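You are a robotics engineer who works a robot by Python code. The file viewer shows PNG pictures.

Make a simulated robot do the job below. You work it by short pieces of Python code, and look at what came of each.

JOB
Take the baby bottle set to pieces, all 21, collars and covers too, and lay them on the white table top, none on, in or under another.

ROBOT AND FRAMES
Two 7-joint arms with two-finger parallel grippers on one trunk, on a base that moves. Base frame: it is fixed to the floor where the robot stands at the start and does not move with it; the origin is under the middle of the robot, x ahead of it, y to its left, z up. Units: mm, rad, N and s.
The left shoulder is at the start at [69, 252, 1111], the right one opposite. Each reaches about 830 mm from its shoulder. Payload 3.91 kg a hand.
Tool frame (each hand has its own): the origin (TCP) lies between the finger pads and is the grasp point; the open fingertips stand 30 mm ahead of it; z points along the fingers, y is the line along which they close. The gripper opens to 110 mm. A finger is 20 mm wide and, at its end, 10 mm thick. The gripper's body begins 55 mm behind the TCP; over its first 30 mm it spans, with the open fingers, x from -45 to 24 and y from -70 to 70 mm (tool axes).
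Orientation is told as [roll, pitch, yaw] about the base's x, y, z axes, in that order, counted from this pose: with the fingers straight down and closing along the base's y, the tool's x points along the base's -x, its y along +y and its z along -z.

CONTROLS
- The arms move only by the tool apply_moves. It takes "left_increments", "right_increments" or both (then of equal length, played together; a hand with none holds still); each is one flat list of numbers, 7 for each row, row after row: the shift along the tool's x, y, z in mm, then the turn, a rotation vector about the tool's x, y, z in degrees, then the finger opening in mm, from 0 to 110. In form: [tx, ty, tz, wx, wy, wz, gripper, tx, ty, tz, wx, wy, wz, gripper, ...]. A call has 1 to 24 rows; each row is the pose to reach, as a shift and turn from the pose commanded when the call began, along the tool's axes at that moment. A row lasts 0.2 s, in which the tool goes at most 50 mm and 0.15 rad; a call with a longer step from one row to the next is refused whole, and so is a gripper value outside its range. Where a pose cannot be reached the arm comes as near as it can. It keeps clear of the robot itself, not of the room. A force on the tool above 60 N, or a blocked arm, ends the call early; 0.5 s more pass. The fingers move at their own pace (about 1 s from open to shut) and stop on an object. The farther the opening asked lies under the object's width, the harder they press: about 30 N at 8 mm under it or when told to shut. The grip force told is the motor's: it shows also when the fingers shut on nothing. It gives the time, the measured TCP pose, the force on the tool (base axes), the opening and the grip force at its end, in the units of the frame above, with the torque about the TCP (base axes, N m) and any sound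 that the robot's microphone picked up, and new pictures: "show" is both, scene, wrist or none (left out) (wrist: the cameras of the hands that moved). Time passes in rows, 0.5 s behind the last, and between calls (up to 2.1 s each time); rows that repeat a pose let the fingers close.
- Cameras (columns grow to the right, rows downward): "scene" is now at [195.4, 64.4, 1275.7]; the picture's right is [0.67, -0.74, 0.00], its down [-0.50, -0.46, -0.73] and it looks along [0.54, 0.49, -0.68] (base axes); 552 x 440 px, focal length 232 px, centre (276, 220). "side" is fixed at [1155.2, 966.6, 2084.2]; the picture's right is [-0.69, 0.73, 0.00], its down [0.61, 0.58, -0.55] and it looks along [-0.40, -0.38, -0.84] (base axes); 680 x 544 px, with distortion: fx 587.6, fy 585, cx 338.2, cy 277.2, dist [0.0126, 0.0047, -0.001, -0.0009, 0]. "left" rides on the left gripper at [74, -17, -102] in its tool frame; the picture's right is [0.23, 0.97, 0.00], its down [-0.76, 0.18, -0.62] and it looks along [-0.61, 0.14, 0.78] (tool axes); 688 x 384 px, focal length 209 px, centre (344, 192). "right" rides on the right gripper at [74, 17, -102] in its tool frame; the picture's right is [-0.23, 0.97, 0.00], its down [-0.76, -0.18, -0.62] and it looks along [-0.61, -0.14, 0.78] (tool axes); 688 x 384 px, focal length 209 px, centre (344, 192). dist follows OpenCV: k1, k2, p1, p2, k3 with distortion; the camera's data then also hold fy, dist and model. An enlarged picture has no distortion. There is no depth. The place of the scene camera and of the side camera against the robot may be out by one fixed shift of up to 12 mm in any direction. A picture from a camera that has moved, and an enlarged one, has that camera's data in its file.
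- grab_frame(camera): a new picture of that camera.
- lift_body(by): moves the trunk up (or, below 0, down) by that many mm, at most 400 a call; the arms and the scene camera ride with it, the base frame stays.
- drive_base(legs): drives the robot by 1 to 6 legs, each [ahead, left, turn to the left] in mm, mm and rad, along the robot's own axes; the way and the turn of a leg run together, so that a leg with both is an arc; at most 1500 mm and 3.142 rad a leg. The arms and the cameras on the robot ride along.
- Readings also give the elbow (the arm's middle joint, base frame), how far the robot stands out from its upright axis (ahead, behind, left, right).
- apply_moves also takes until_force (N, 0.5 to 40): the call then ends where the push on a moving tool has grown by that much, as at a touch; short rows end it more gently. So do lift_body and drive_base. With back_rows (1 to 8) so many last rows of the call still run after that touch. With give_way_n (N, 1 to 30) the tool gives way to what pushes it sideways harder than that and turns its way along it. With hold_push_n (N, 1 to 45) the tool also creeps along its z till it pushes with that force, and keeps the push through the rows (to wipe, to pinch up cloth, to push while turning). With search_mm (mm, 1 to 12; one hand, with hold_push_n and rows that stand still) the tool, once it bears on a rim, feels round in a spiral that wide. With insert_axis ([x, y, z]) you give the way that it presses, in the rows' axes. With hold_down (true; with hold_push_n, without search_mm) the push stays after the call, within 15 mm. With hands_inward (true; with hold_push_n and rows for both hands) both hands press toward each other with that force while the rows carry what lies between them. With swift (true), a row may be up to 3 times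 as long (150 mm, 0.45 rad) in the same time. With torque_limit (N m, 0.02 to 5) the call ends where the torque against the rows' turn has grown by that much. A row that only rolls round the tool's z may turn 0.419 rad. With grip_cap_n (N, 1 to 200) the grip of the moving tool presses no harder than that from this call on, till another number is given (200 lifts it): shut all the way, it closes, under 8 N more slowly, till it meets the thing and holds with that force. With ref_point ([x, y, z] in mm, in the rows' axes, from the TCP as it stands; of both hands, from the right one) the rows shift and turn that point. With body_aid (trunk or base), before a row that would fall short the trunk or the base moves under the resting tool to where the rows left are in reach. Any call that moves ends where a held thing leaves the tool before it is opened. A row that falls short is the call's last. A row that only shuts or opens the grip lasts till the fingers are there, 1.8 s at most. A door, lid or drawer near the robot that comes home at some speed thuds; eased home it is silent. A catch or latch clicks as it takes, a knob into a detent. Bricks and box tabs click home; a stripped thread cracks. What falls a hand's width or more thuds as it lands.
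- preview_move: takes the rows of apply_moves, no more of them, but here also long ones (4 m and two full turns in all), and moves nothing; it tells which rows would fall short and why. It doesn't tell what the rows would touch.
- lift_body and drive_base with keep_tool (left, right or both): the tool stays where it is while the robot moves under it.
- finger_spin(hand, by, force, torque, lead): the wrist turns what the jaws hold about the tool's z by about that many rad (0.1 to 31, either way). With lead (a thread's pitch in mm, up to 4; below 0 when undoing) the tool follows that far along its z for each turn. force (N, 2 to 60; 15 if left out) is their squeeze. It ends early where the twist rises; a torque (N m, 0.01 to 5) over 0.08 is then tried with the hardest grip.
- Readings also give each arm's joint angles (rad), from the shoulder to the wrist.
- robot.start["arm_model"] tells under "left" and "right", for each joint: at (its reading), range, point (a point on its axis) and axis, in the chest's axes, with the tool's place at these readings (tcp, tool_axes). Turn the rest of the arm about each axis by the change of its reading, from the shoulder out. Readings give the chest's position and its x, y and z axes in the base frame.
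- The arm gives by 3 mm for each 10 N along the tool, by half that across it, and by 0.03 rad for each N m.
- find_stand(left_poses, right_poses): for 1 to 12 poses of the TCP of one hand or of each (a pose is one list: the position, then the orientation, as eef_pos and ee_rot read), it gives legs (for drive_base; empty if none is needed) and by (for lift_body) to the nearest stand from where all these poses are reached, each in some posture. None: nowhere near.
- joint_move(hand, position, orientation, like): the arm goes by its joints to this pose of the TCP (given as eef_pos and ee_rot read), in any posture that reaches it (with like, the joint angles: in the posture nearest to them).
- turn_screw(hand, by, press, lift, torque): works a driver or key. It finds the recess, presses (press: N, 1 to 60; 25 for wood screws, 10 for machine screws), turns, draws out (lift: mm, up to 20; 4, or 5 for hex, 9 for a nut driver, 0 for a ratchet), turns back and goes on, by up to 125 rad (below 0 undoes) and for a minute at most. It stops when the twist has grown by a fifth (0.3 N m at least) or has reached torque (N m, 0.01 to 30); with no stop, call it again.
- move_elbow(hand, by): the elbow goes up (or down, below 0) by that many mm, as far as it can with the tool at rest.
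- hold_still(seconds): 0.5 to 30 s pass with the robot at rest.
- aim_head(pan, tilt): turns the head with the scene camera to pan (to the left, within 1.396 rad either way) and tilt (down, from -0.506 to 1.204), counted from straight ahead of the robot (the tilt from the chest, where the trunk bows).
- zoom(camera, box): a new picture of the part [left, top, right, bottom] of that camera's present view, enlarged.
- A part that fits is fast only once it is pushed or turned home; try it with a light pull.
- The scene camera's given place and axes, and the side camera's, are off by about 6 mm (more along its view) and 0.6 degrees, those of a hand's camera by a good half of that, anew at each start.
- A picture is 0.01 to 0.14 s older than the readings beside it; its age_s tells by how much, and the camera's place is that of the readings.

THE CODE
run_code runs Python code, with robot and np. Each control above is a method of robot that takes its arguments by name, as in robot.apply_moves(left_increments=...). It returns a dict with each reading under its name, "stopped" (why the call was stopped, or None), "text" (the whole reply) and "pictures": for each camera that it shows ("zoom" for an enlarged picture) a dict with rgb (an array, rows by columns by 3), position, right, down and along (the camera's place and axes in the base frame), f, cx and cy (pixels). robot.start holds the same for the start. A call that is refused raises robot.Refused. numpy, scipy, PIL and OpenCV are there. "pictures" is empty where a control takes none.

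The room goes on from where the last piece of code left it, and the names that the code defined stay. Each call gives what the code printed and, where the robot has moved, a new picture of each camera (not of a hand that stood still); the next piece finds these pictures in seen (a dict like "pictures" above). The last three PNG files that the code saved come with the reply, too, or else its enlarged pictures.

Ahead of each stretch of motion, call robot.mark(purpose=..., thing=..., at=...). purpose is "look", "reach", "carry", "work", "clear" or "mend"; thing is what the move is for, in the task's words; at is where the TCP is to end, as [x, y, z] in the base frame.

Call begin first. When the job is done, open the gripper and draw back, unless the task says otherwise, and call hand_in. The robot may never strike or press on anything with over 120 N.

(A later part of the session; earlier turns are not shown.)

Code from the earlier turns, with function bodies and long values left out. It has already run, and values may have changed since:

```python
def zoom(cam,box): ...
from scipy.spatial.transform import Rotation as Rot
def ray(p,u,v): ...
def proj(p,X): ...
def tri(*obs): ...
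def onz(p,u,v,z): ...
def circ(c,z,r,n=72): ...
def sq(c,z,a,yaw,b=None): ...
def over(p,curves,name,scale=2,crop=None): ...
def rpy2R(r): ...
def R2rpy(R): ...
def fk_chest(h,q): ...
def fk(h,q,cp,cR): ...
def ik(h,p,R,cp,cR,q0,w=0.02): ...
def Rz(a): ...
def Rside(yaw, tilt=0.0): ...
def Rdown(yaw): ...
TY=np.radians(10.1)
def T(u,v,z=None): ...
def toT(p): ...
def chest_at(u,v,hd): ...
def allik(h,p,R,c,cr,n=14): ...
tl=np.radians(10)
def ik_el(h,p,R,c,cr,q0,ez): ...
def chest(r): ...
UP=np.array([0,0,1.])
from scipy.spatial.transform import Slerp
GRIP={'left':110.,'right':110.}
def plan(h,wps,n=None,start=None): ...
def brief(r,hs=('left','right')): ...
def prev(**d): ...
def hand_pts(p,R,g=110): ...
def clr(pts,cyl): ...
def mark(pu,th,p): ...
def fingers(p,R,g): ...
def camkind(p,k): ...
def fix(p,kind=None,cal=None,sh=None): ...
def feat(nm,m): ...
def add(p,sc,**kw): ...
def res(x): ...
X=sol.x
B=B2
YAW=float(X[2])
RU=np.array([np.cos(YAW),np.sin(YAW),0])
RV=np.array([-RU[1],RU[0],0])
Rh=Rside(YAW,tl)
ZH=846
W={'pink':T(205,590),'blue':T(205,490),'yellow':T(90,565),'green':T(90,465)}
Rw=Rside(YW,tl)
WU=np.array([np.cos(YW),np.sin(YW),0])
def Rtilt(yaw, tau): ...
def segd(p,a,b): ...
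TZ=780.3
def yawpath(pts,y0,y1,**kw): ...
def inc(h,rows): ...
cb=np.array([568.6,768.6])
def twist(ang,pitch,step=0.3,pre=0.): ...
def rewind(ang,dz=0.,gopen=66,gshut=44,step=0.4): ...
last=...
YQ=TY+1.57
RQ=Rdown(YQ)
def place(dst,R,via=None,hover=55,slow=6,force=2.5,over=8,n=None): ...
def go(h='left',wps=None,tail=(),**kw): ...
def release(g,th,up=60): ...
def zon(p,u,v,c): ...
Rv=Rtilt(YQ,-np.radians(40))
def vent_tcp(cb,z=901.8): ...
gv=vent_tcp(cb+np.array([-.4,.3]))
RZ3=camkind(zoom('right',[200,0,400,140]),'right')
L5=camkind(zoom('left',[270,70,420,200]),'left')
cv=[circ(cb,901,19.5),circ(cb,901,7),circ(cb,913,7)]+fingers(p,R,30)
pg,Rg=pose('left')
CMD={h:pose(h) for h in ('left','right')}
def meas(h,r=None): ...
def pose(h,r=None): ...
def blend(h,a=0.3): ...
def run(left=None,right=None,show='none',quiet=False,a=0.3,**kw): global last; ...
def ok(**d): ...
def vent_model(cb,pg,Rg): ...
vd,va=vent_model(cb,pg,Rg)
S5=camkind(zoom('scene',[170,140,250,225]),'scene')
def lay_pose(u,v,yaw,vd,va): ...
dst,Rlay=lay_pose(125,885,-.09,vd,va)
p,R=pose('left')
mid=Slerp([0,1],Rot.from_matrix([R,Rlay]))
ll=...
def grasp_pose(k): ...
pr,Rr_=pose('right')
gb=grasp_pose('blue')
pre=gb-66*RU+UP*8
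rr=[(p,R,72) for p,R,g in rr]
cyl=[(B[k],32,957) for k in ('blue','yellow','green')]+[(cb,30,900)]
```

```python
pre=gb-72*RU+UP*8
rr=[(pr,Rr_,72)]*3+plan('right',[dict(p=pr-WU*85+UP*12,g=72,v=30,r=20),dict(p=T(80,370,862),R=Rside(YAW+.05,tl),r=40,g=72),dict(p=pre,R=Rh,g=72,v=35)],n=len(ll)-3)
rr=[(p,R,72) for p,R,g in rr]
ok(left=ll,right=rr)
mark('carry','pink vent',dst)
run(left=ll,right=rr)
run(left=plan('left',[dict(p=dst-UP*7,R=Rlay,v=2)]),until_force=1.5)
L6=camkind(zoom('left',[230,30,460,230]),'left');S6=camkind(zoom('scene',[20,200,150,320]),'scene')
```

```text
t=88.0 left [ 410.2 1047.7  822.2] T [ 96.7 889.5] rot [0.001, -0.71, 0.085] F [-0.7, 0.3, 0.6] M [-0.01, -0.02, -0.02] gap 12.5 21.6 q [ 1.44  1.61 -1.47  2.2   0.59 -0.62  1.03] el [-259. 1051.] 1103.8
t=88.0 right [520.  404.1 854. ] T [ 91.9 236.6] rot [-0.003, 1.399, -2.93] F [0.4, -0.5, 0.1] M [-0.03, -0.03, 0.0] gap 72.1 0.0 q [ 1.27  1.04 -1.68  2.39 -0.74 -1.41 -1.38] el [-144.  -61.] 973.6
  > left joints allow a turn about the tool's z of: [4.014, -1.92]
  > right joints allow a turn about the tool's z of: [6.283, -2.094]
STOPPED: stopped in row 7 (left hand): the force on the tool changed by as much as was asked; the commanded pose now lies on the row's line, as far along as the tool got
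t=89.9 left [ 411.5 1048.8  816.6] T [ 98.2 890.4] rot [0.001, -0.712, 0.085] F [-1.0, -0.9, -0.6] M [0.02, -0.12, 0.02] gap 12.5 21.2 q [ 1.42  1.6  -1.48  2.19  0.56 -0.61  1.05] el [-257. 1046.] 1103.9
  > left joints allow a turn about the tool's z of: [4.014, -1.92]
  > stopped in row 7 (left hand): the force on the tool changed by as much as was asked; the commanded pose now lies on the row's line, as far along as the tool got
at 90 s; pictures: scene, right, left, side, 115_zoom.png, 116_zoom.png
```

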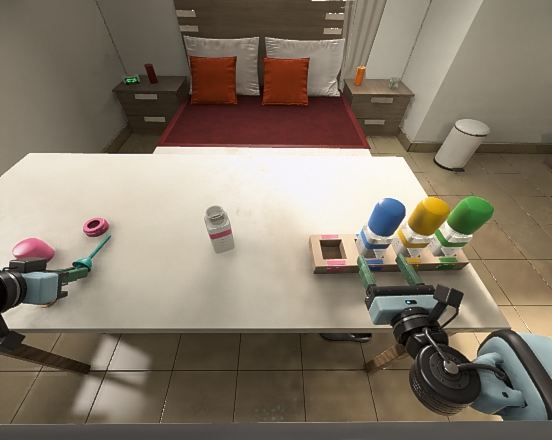

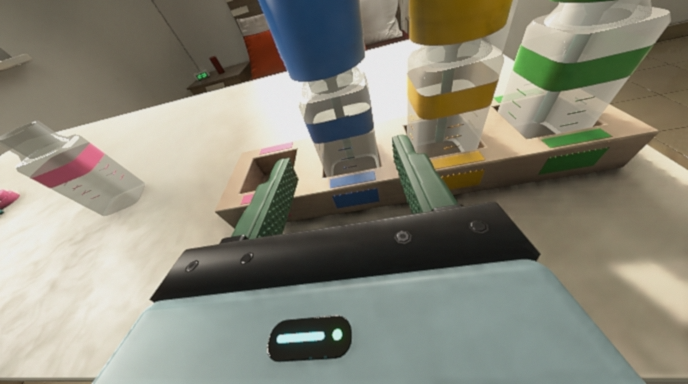

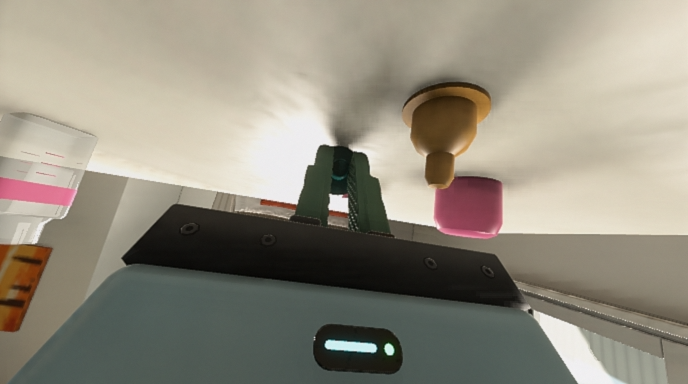

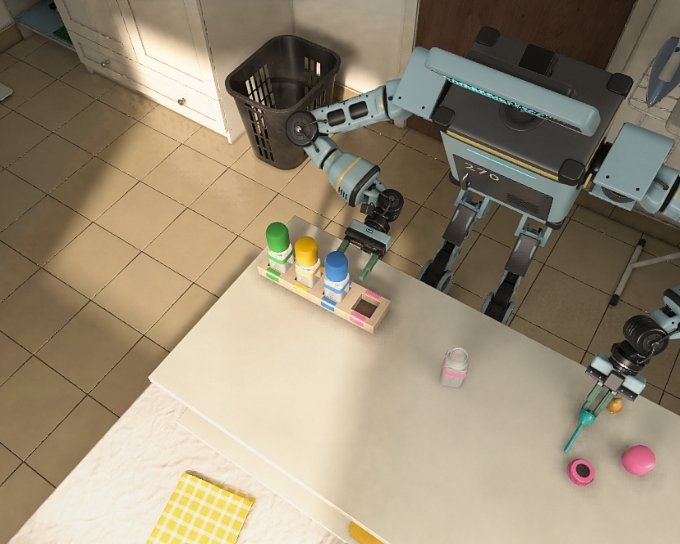

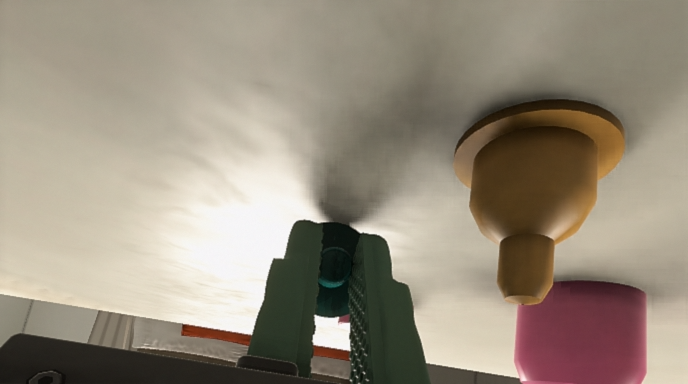

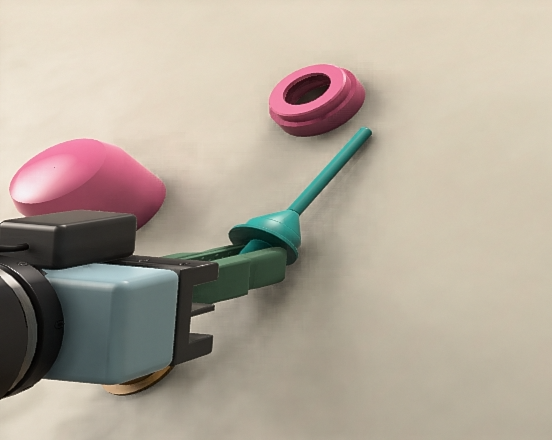

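```python
H3=camkind(zoom('right',[250,0,560,240]),'right')
cv=[]
for k in ('blue','yellow','green'): cv+=[circ(B[k],896,27.5),sq(B[k],X[3]+X[4],55.3,YAW)]
over(fix(H3),cv,'a.png')
```

```text
at 90 s; pictures: a.png
```

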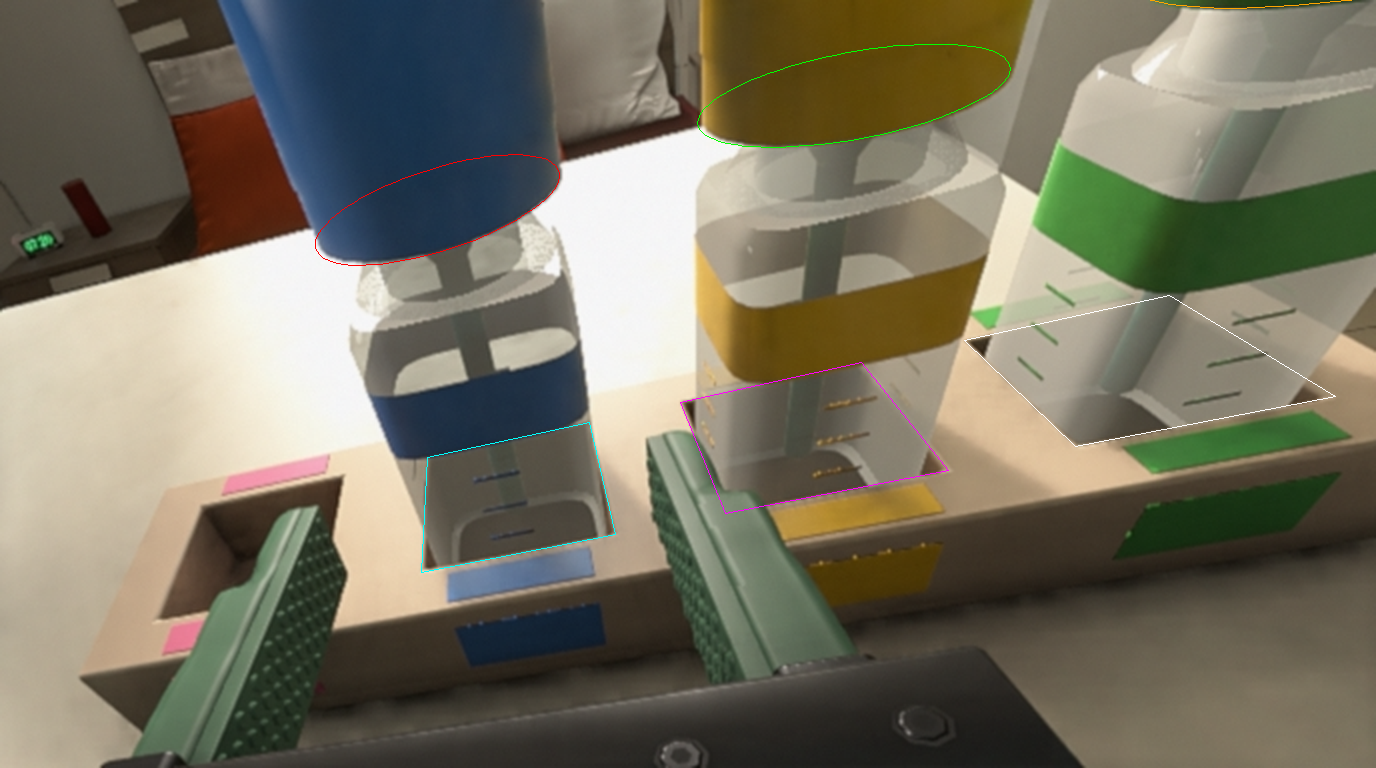

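```python
def take_next(k,prevk):
    p,R=pose('left');g=grasp_pose(k)
    ll=[(p,R,20),(p,R,28),(p,R,28)]
    GRIP['left']=28
    ll+=plan('left',[dict(p=p+UP*30-R[:,2]*8,g=28,v=14,r=10),dict(p=p+UP*75-R[:,2]*10,g=40,v=30)])
    rr=plan('right',[dict(p=g-40*RU+3*UP,R=Rh,v=20),dict(p=g,v=16)],n=len(ll))
    ok(left=ll,right=rr)
    mark('reach',k+' bottle',g)
    run(left=ll,right=rr,quiet=True)
    assert not last['stopped']
    p,R=pose('right');run(right=[(p,R,40)],a=0);brief(last,('left',))
take_next('blue','pink')
```

```text
t=92.4 right [591.  418.6 846.3] T [164.4 238.5] rot [0.005, 1.398, -2.931] F [0.2, -0.6, -0.1] M [-0.01, 0.0, 0.02] gap 51.2 30.6 q [ 1.34  0.97 -1.6   2.2  -0.61 -1.26 -1.37] el [-118.  -45.] 970.9
  > right joints allow a turn about the tool's z of: [6.283, -2.094]
t=92.4 left [ 404.8 1046.8  897.9] T [ 91.2 889.6] rot [0.001, -0.712, 0.083] F [0.3, 1.1, -0.3] M [-0.01, 0.0, -0.01] gap 39.6 0.0 q [ 1.49  1.73 -1.3   2.31  0.89 -0.71  0.83] el [-291. 1048.] 1135.4
  > right joints allow a turn about the tool's z of: [6.283, -2.094]
at 92 s; pictures: scene, right, left, side
```

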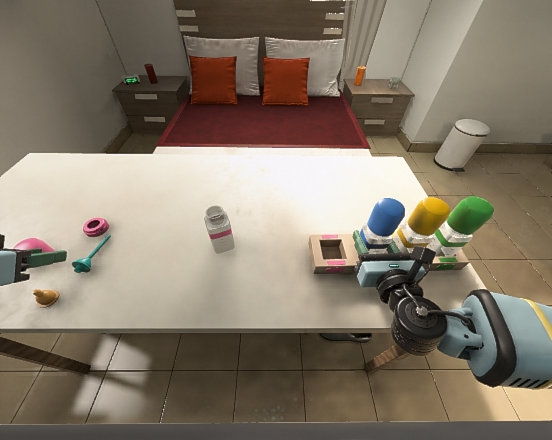

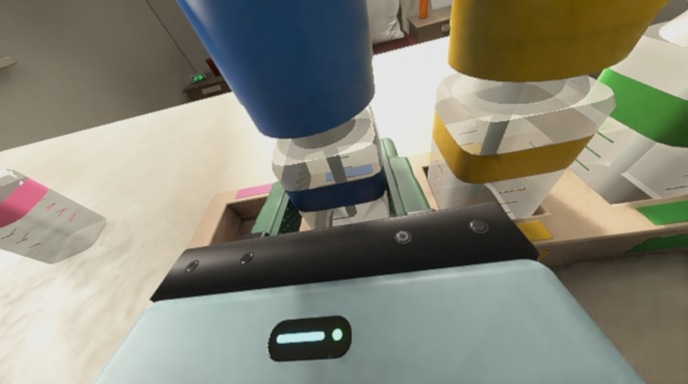

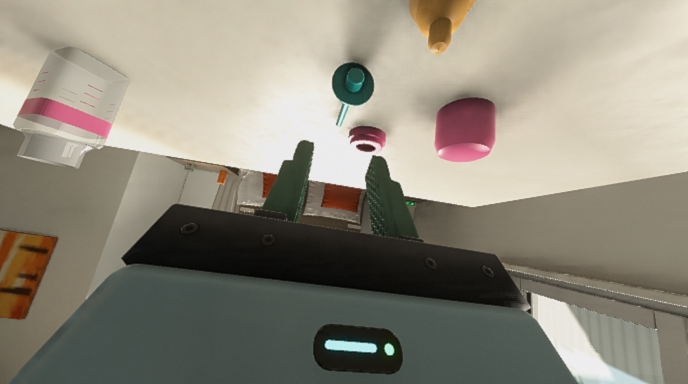

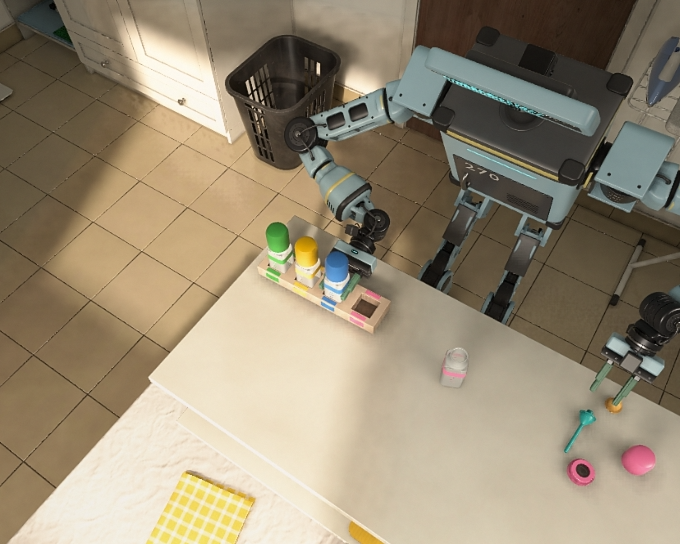

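```python
W['blue']=T(205,485)
STAND=[(cb.copy(),30,900)]
def carry_bottle(k,vias,lvias,Ycov,doit=True):
    p,R=pose('right');wp=np.r_[W[k],837]-5*WU
    rr=plan('right',[dict(p=p+UP*34,R=Rh,v=11,r=0),dict(p=p+UP*44+RV*8,v=20,r=8)]+vias+[dict(p=wp+UP*18,R=Rw,v=30,r=12),dict(p=wp+UP*6,v=12)])
    ll=plan('left',lvias+[dict(p=np.r_[W[k],1008],R=Rdown(Ycov),g=76)],n=len(rr))
    if len(ll)>len(rr): rr+=[rr[-1]]*(len(ll)-len(rr))
    rest=[(B[j],32,957) for j in list(B)[list(B).index(k)+1:]]
    print(len(rr),len(ll))
    print('left-bottle',[int(clr(hand_pts(*l),[((r[0]+5*r[1][:,2])[:2],32,r[0][2]+111)]+STAND)) for l,r in zip(ll,rr)])
    print('right-others',[int(clr(hand_pts(r[0],r[1],52),rest+STAND)) for r in rr])
    print([(toT(r[0]).round().tolist(),round(r[0][2])) for r in rr])
    ok(left=ll,right=rr)
    if not doit: return
    mark('carry',k+' bottle',wp)
    run(left=ll,right=rr);assert not last['stopped']
    run(right=plan('right',[dict(p=wp-UP*7,R=Rw,v=3)]),until_force=3)
args=('blue',[dict(p=T(180,425,888),R=Rside(YAW+.2,tl),v=38,r=30)],[dict(p=T(160,700,1000),R=Rtilt(TY-.55,.3),r=80,g=70)],TY-1.15)
carry_bottle(*args,doit=False)
```

```text
12 12
left-bottle [216, 181, 149, 121, 99, 83, 77, 75, 73, 36, 11, 25]
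right-others [14, 14, 14, 29, 47, 74, 105, 112, 78, 52, 28, 27]
[([164.0, 238.0], 857), ([164.0, 238.0], 867), ([164.0, 238.0], 878), ([164.0, 253.0], 890), ([168.0, 290.0], 890), ([171.0, 326.0], 889), ([174.0, 363.0], 889), ([178.0, 400.0], 888), ([184.0, 433.0], 882), ([192.0, 458.0], 869), ([200.0, 482.0], 855), ([200.0, 483.0], 843)]
at 92 s; pictures: scene, side
```

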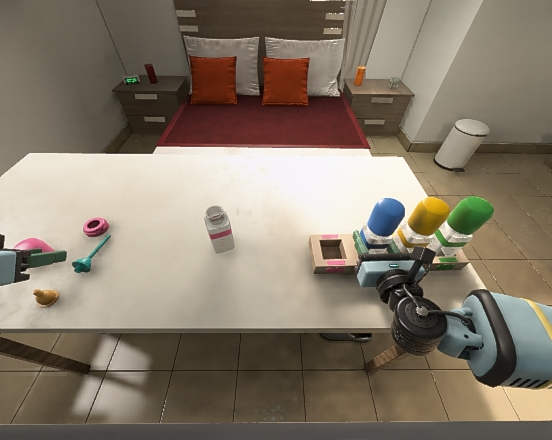

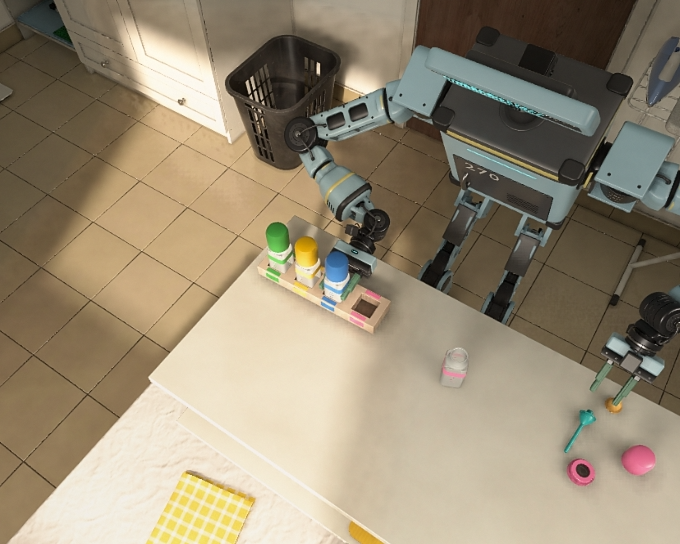

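```python
def carry_bottle(k,vias,lvias,Ycov,doit=True):
    p,R=pose('right');wp=np.r_[W[k],837]-5*WU
    r1=[(p+UP*h,Rh,GRIP['right']) for h in (7,18,30,42)]
    rr=r1+plan('right',vias+[dict(p=wp+UP*18,R=Rw,v=30,r=12),dict(p=wp+UP*6,v=12)],start=r1[-1][:2])
    ll=plan('left',lvias+[dict(p=np.r_[W[k],1020],R=Rdown(Ycov),g=76)],n=len(rr))
    if len(ll)>len(rr): rr+=[rr[-1]]*(len(ll)-len(rr))
    rest=[(B[j],32,957) for j in list(B)[list(B).index(k)+1:]]
    print('left-bottle',[int(clr(hand_pts(*l),[((r[0]+5*r[1][:,2])[:2],32,r[0][2]+111)]+STAND)) for l,r in zip(ll,rr)])
    print('right-others',[int(clr(hand_pts(r[0],r[1],52),rest+STAND)) for r in rr])
    ok(left=ll,right=rr)
    if not doit: print([(toT(r[0]).round().tolist(),round(r[0][2])) for r in rr]);return
    mark('carry',k+' bottle',wp)
    run(left=ll,right=rr);assert not last['stopped']
    run(right=plan('right',[dict(p=wp-UP*7,R=Rw,v=3)]),until_force=3)
carry_bottle('blue',[dict(p=T(180,425,890),R=Rside(YAW+.2,tl),v=38,r=30)],[dict(p=T(160,700,1000),R=Rtilt(TY-.55,.3),r=80,g=70)],TY-1.15)
def check_top(z=947):
    pr,Rr_=meas('right');c0=(pr+3.4*WU)[:2]
    Lz=camkind(zoom('left',[265,40,425,200]),'left');cv=[circ(c0,886,27.5),circ(c0,936,27.5),[[*c0,z]]]
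    over(fix(Lz),cv,'a.png')
    Rz_=camkind(zoom('right',[170,0,450,230]),'right');over(fix(Rz_),cv+[circ(c0,898,27.5)],'b.png')
    print(c0,toT(c0));return c0,Lz
cb,Lz=check_top()
```

```text
left-bottle [218, 186, 156, 129, 107, 90, 81, 78, 79, 74, 30, 22, 36]
right-others [14, 14, 14, 14, 35, 58, 86, 116, 102, 72, 48, 27, 27]
t=95.6 left [ 587.2  670.3 1019.1] T [204.8 486.9] rot [0.002, 0.001, -0.974] F [-0.2, 0.2, 0.6] M [0.0, 0.0, -0.01] gap 76.0 0.1 q [ 2.11  0.19 -1.34  1.34  1.56 -1.81  0.01] el [ 55. 746.] 1136.4
t=95.6 right [584.2 666.7 841.9] T [201.2 483.9] rot [0.003, 1.397, -2.579] F [0.1, 0.3, -0.3] M [0.0, 0.0, 0.0] gap 51.1 29.5 q [ 1.46  0.39 -1.65  1.83 -0.5  -1.11 -1.51] el [-13. 114.] 931.9
  > left joints allow a turn about the tool's z of: [2.967, -2.967]
  > right joints allow a turn about the tool's z of: [3.665, -2.269]
STOPPED: stopped in row 5 (right hand): the force on the tool changed by as much as was asked; the commanded pose now lies on the row's line, as far along as the tool got
t=97.1 right [584.2 666.2 835.9] T [201.1 483.4] rot [-0.003, 1.396, -2.585] F [-0.4, -0.1, 0.2] M [0.03, -0.02, 0.01] gap 51.1 30.3 q [ 1.45  0.38 -1.65  1.82 -0.52 -1.11 -1.5 ] el [-14. 111.] 928.2
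  > right joints allow a turn about the tool's z of: [3.665, -2.269]
  > stopped in row 5 (right hand): the force on the tool changed by as much as was asked; the commanded pose now lies on the row's line, as far along as the tool got
[587.09 667.99] [204.25 484.68]
at 97 s; pictures: scene, right, left, side, a.png, b.png
```

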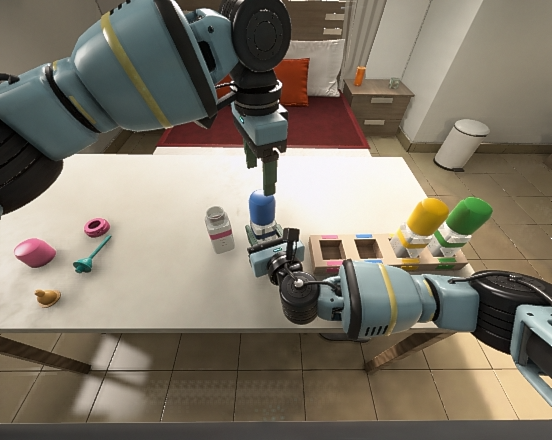

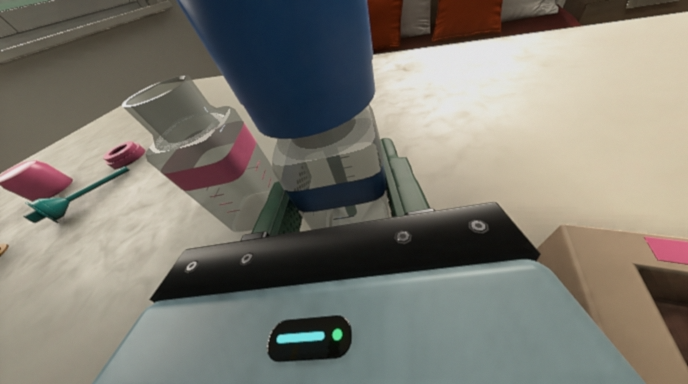

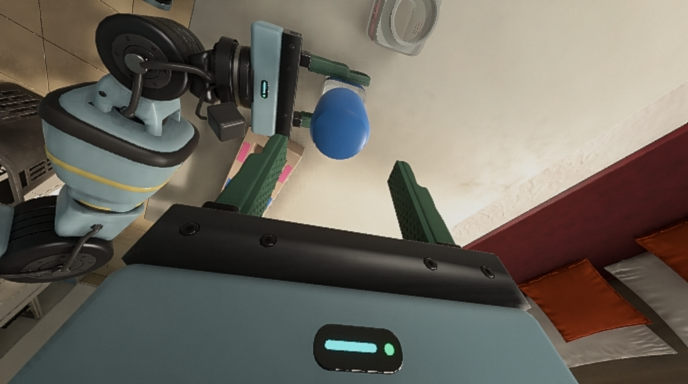

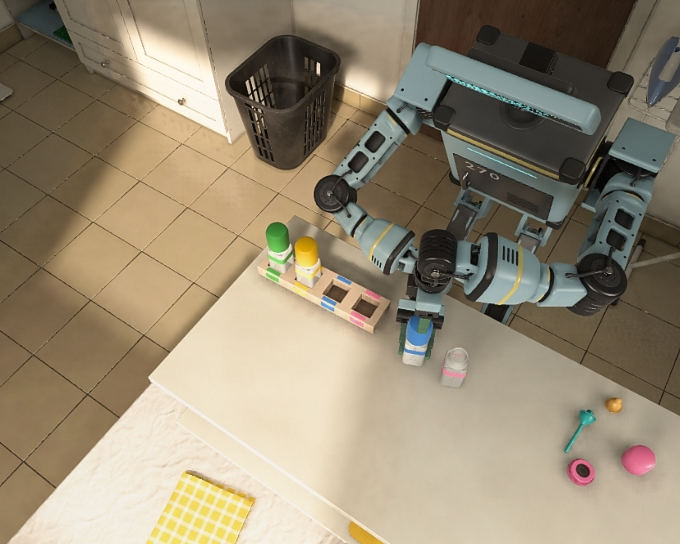

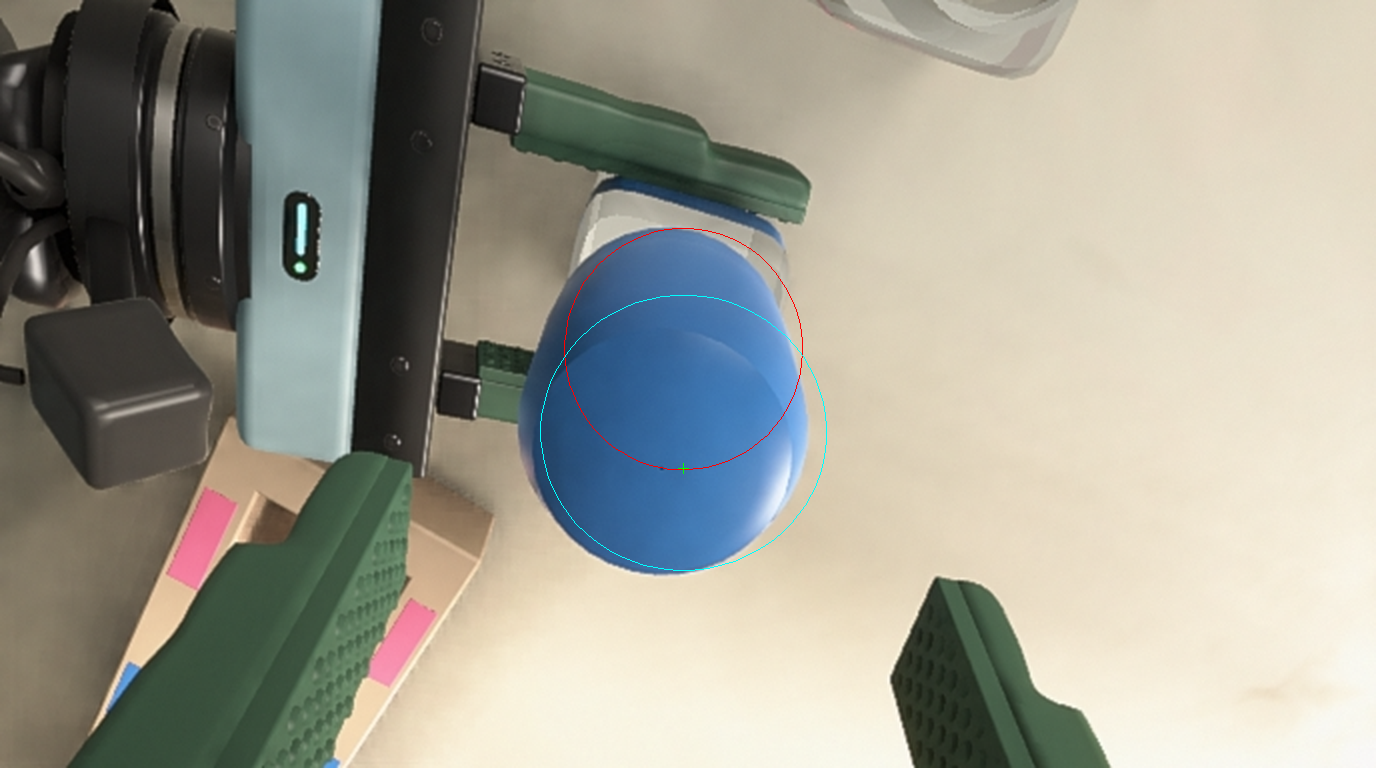

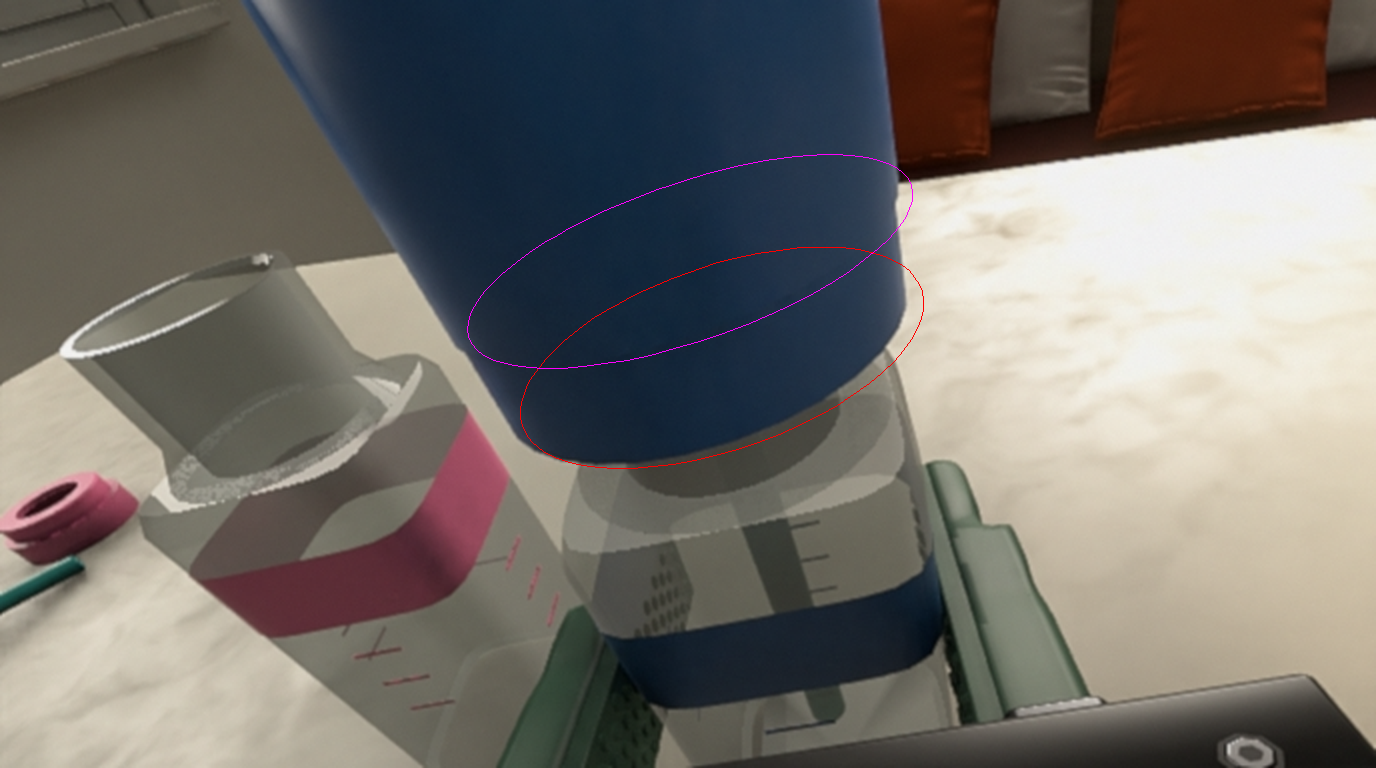

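```python
cb=cb+np.array([-1.2,.3])
def cover_off(k,Ycov):
    Rk=Rdown(Ycov);g=np.r_[cb,932.5]
    mark('reach',k+' cover',g)
    go('left',[dict(p=g+UP*18,R=Rk,v=30,r=0),dict(p=g,v=14)],tail=[(g,Rk,76),(g,Rk,44)],a=0.15)
    assert 52<last['left_finger_gap']<57
    p,R=pose('left');mark('work',k+' cover',p+UP*20)
    run(left=plan('left',[dict(p=p+UP*20,R=Rk,v=5)]),until_force=28);brief(last,('right',))
cover_off('blue',TY-1.15)
Zr=zoom('right',[170,0,450,230])
```

```text
t=98.9 left [585.  669.5 931.9] T [202.5 486.5] rot [0.001, -0.003, -0.973] F [-0.8, -0.4, -0.3] M [0.02, -0.02, -0.01] gap 55.0 30.0 q [ 1.97  0.21 -1.4   1.4   1.44 -1.7   0.02] el [ 56. 754.] 1089.1
  > left joints allow a turn about the tool's z of: [2.967, -2.967]
t=100.2 left [585.9 668.8 952.3] T [203.2 485.7] rot [0.001, -0.003, -0.973] F [0.2, -0.5, 0.0] M [0.0, -0.02, 0.03] gap 55.0 30.5 q [ 2.    0.21 -1.4   1.39  1.48 -1.71  0.02] el [ 56. 755.] 1100.8
  > left joints allow a turn about the tool's z of: [2.967, -2.967]
  > heard: pop
t=100.2 right [584.2 666.1 835.9] T [201.1 483.3] rot [0.001, 1.4, -2.582] F [0.5, -0.8, 0.5] M [-0.01, 0.02, 0.0] gap 51.1 30.5 q [ 1.44  0.38 -1.65  1.81 -0.52 -1.1  -1.5 ] el [-17. 113.] 928.5
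  > left joints allow a turn about the tool's z of: [2.967, -2.967]
  > heard: pop
at 100 s; pictures: scene, left, side, 134_zoom.png
```

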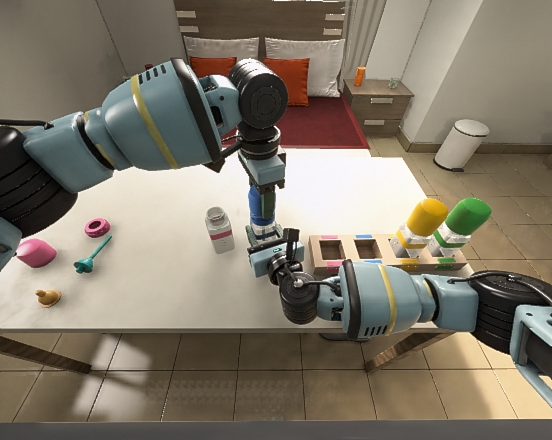

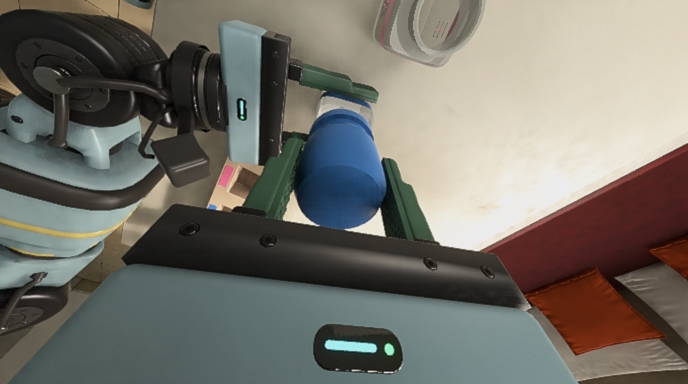

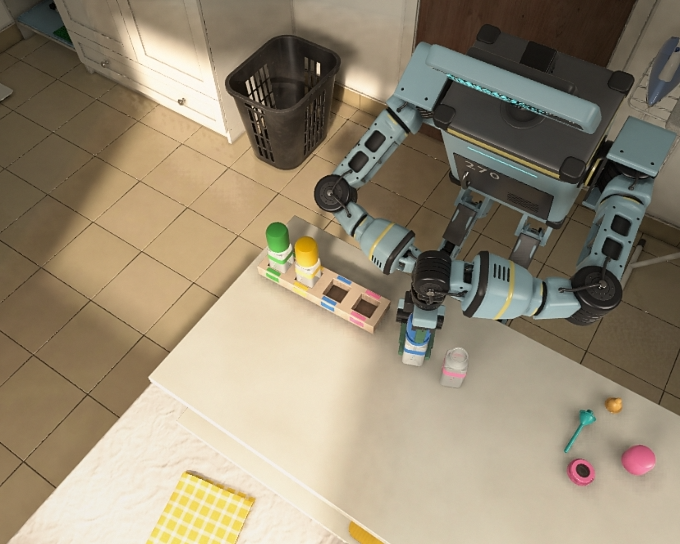

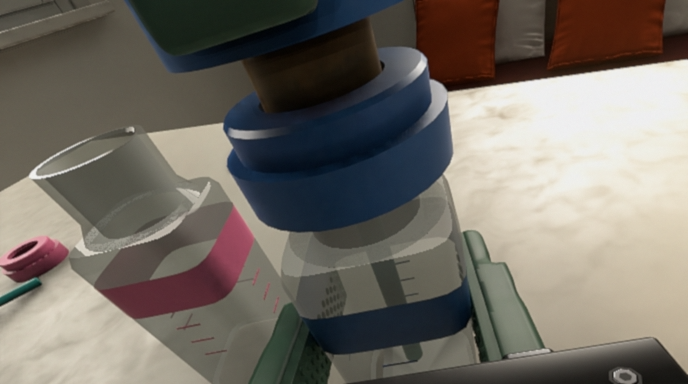

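```python
def cover_down(k,uv,Y1,Y2,via=()):
    p,R=pose('left');dst=T(*uv,TZ+34.5)
    mark('carry',k+' cover',dst)
    place(dst,Rdown(Y2),via=[dict(p=p+UP*50,R=Rdown(Y1-.15),r=14,v=30)]+list(via),hover=130,slow=5)
p,R=pose('left');dst=T(312,628,TZ+34.5)
wps=[dict(p=p+UP*50,R=Rdown(TY-1.3),r=14,v=30),dict(p=dst+UP*150,R=Rdown(TY-2.1),r=45),dict(p=dst+UP*19,v=30,r=0),dict(p=dst+UP*5,v=14)]
rows=plan('left',wps)
print([(toT(r[0]).round().tolist(),round(r[0][2]),int(clr(hand_pts(r[0],r[1],75),STAND)),int(clr(circ(r[0][:2],r[0][2]-35,27.5),STAND+[(cb,7,942)]))) for r in rows])
ok(left=rows)
```

```text
[([203.0, 485.0], 982, 74, 20), ([210.0, 495.0], 1000, 87, 24), ([228.0, 518.0], 994, 71, 18), ([246.0, 541.0], 988, 57, 37), ([264.0, 565.0], 981, 51, 46), ([282.0, 588.0], 975, 45, 45), ([298.0, 609.0], 967, 43, 50), ([308.0, 623.0], 949, 48, 54), ([312.0, 628.0], 920, 51, 58), ([312.0, 628.0], 891, 48, 58), ([312.0, 628.0], 862, 22, 58), ([312.0, 628.0], 833, 15, 58), ([312.0, 628.0], 820, 15, 58)]
at 100 s; pictures: scene, side
```

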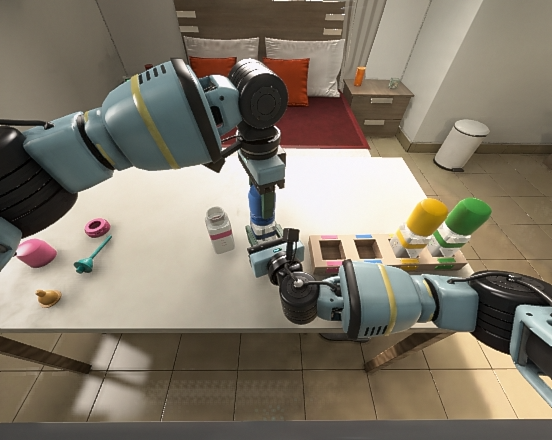

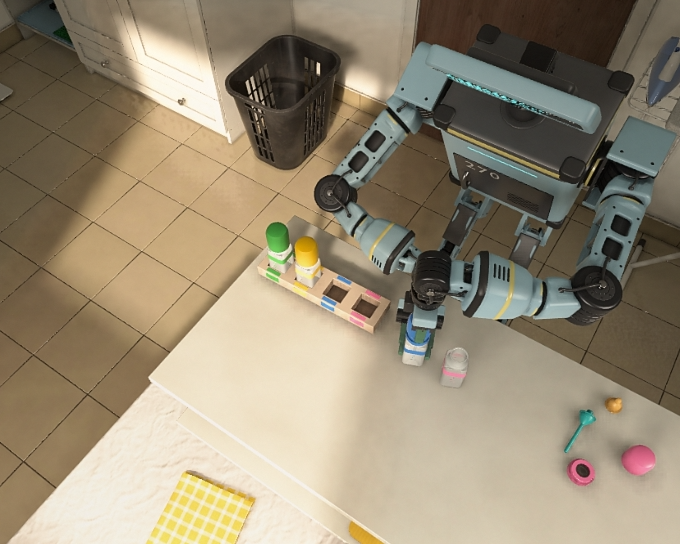

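```python
def touch(dst,R,over=7,force=2.5,v=3):
    run(left=plan('left',[dict(p=dst-UP*over,R=R,v=v)]),until_force=force,quiet=True)
    print('touch' if last['stopped'] else 'NO TOUCH',round(last['left_eef_pos'][2]-dst[2],1),toT(last['left_eef_pos']),last['left_force'],last['left_finger_gap'])
mark('carry','blue cover',dst)
run(left=rows);assert not last['stopped']
touch(dst,Rdown(TY-2.1))
p=release(72,'blue cover')
Y0=TY-3.62;gcol=np.r_[cb,916]
mark('reach','blue collar',gcol)
go('left',[dict(p=p+UP*60,R=Rdown(TY-2.1),r=0,v=32),dict(p=p+UP*150,R=Rdown(TY-2.5),r=45,w=.145),dict(p=gcol+UP*72,R=Rdown(TY-3.3),r=22,w=.145),dict(p=gcol+UP*22,R=Rdown(Y0),w=.145,g=70,v=25)])
L7=camkind(zoom('left',[240,80,450,240]),'left')
p,R=meas('left');over(fix(L7),[circ(cb,886,27.5),circ(cb,898,27.5),circ(cb,906,23.5),circ(cb,906,15),[[*cb,941]]]+fingers(p,R,70),'a.png')
```

```text
t=103.3 left [667.2 829.6 818.6] T [311.5 629.7] rot [0.003, -0.003, -1.92] F [-0.7, 0.2, -0.9] M [-0.02, -0.01, -0.02] gap 55.0 30.2 q [ 1.84  0.29 -1.48  0.9   1.38 -1.46 -1.48] el [ 46. 782.] 1048.4
  > left joints allow a turn about the tool's z of: [1.396, -4.538]
touch -2.8 [312.51 628.23] [0.0, 0.0, 0.8] 55.0
t=108.4 left [585.4 668.3 938.4] T [202.6 485.3] rot [-0.004, -0.002, 2.831] F [0.0, -0.8, -0.3] M [0.02, -0.02, -0.03] gap 69.8 0.1 q [ 2.    0.21 -1.44  1.39  1.49 -1.68 -2.45] el [ 59. 757.] 1098.9
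  > left joints allow a turn about the tool's z of: [0.524, -5.411]
at 108 s; pictures: scene, left, side, a.png
```

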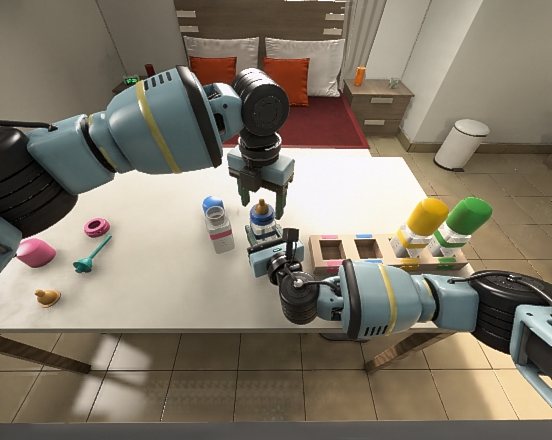

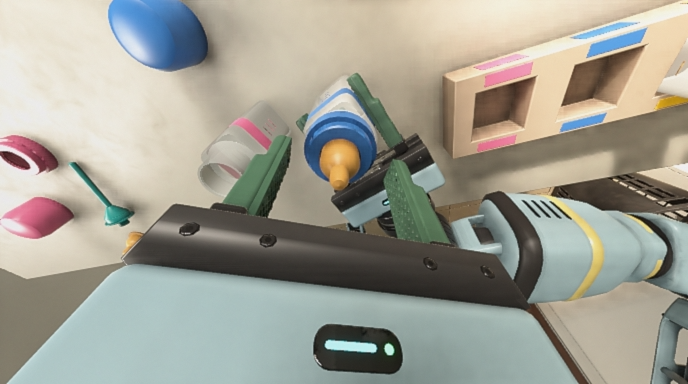

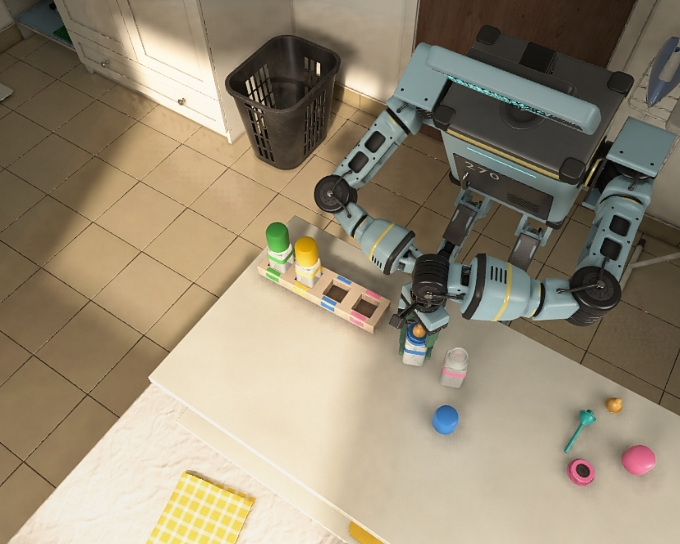

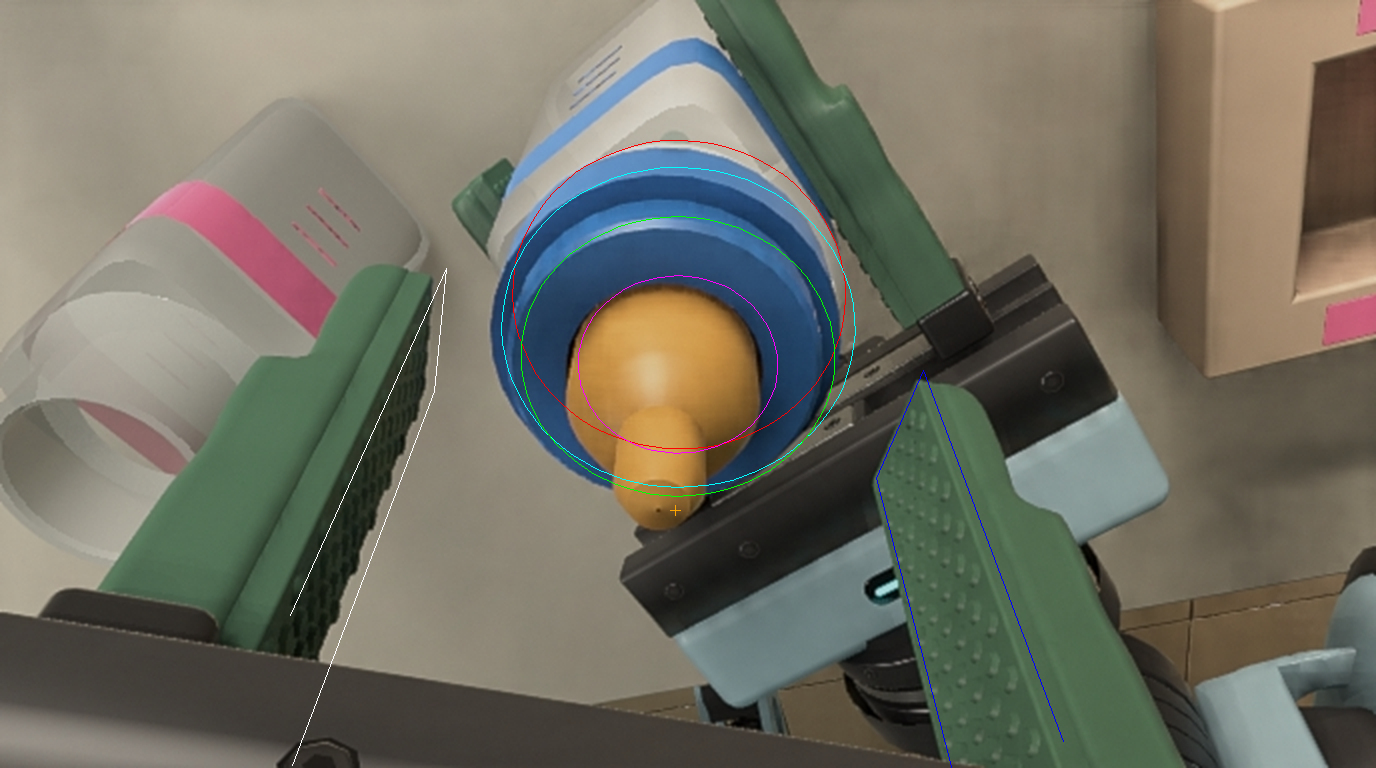

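```python
def raw(rows,**kw):
    global last
    last=robot.apply_moves(left_increments=rows,show='none',**kw)
    p,R=CMD['left'];e=np.array(rows[-7:])
    if last['stopped'] or 'out of reach' in last['text']: CMD['left']=meas('left');brief(last);raise RuntimeError('stopped')
    CMD['left']=(p+R@e[:3],R@Rot.from_rotvec(np.radians(e[3:6])).as_matrix());GRIP['left']=e[6]
    print(last['time'],last['left_eef_pos'],'yaw',last['left_ee_rot'][2],'F',last['left_force'],last['right_force'],'gap',last['left_finger_gap'],'q7',last['left_joint angles'][6],[l for l in last['text'].split('\n') if 'heard' in l])
def collar_off(k,Y0,stroke=5.0):
    g=np.r_[cb,916]
    go('left',[dict(p=g,R=Rdown(Y0),g=70,v=11)],tail=[(g,Rdown(Y0),70),(g,Rdown(Y0),44)],a=0.15)
    assert 51<last['left_finger_gap']<56
    mark('work',k+' collar',g+UP*6)
    raw(twist(stroke,3,step=0.34),torque_limit=1.5)
    raw(rewind(stroke))
    raw(twist(stroke,3,step=0.34,pre=1.8),torque_limit=1.5)
collar_off('blue',Y0)
```

```text
t=110.0 left [586.3 667.1 917.1] T [203.3 483.9] rot [-0.004, -0.007, 2.832] F [0.2, 1.1, -0.1] M [0.11, -0.01, 0.03] gap 52.7 26.5 q [ 1.97  0.21 -1.45  1.39  1.46 -1.66 -2.46] el [ 60. 753.] 1085.6
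  > left joints allow a turn about the tool's z of: [0.524, -5.585]
113.3 [583.6, 667.5, 920.6] yaw 1.555 F [2.6, 0.3, 3.0] [-0.7, 1.1, -0.3] gap 52.4 q7 2.531 []
117.3 [585.3, 668.5, 918.7] yaw 2.839 F [0.6, 1.3, 0.0] [-0.6, -0.3, -0.5] gap 54.1 q7 -2.447 []
120.8 [585.6, 668.3, 923.1] yaw 1.559 F [1.1, 1.2, -0.5] [-2.4, -1.8, -0.7] gap 53.9 q7 2.534 []
at 121 s; pictures: scene, left, side
```

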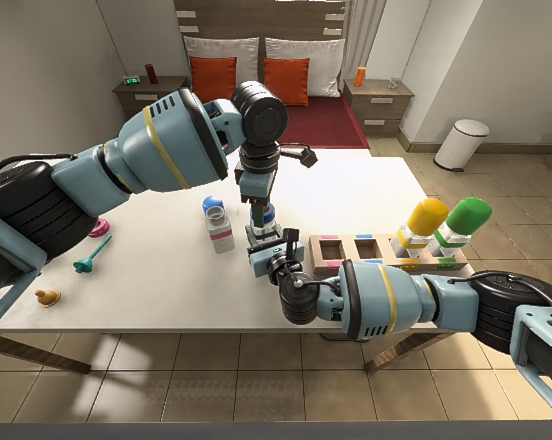

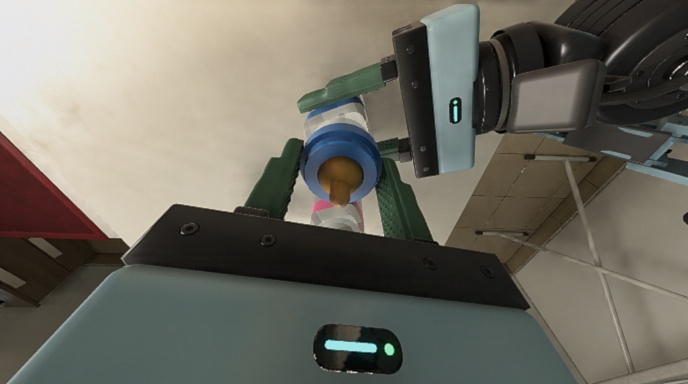

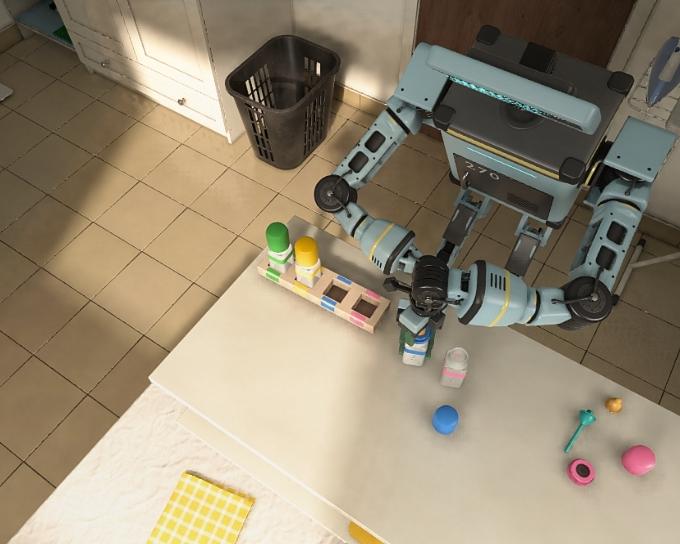

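```python
YQ=TY+1.38;RQ=Rdown(YQ);Rv=Rtilt(YQ,-np.radians(40))
def lift_collar(k,uv):
    p,R=pose('left');dst=T(*uv,TZ+30.3)
    mark('carry',k+' collar',dst)
    run(left=plan('left',[dict(p=np.r_[cb,p[2]+30],R=RQ,v=6)]),until_force=5)
    assert not last['stopped']
    return dst
dst=lift_collar('blue',(280,835))
Zr=zoom('right',[170,0,450,230])
```

```text
t=122.4 left [585.1 667.1 954.1] T [202.1 484.2] rot [0.001, 0.002, 1.556] F [0.5, -0.4, -0.2] M [0.01, 0.01, 0.0] gap 53.9 28.0 q [ 1.91  0.18 -1.25  1.39  1.36 -1.82  2.54] el [ 58. 748.] 1074.4
  > left joints allow a turn about the tool's z of: [5.411, -0.524]
at 122 s; pictures: scene, left, side, 152_zoom.png
```

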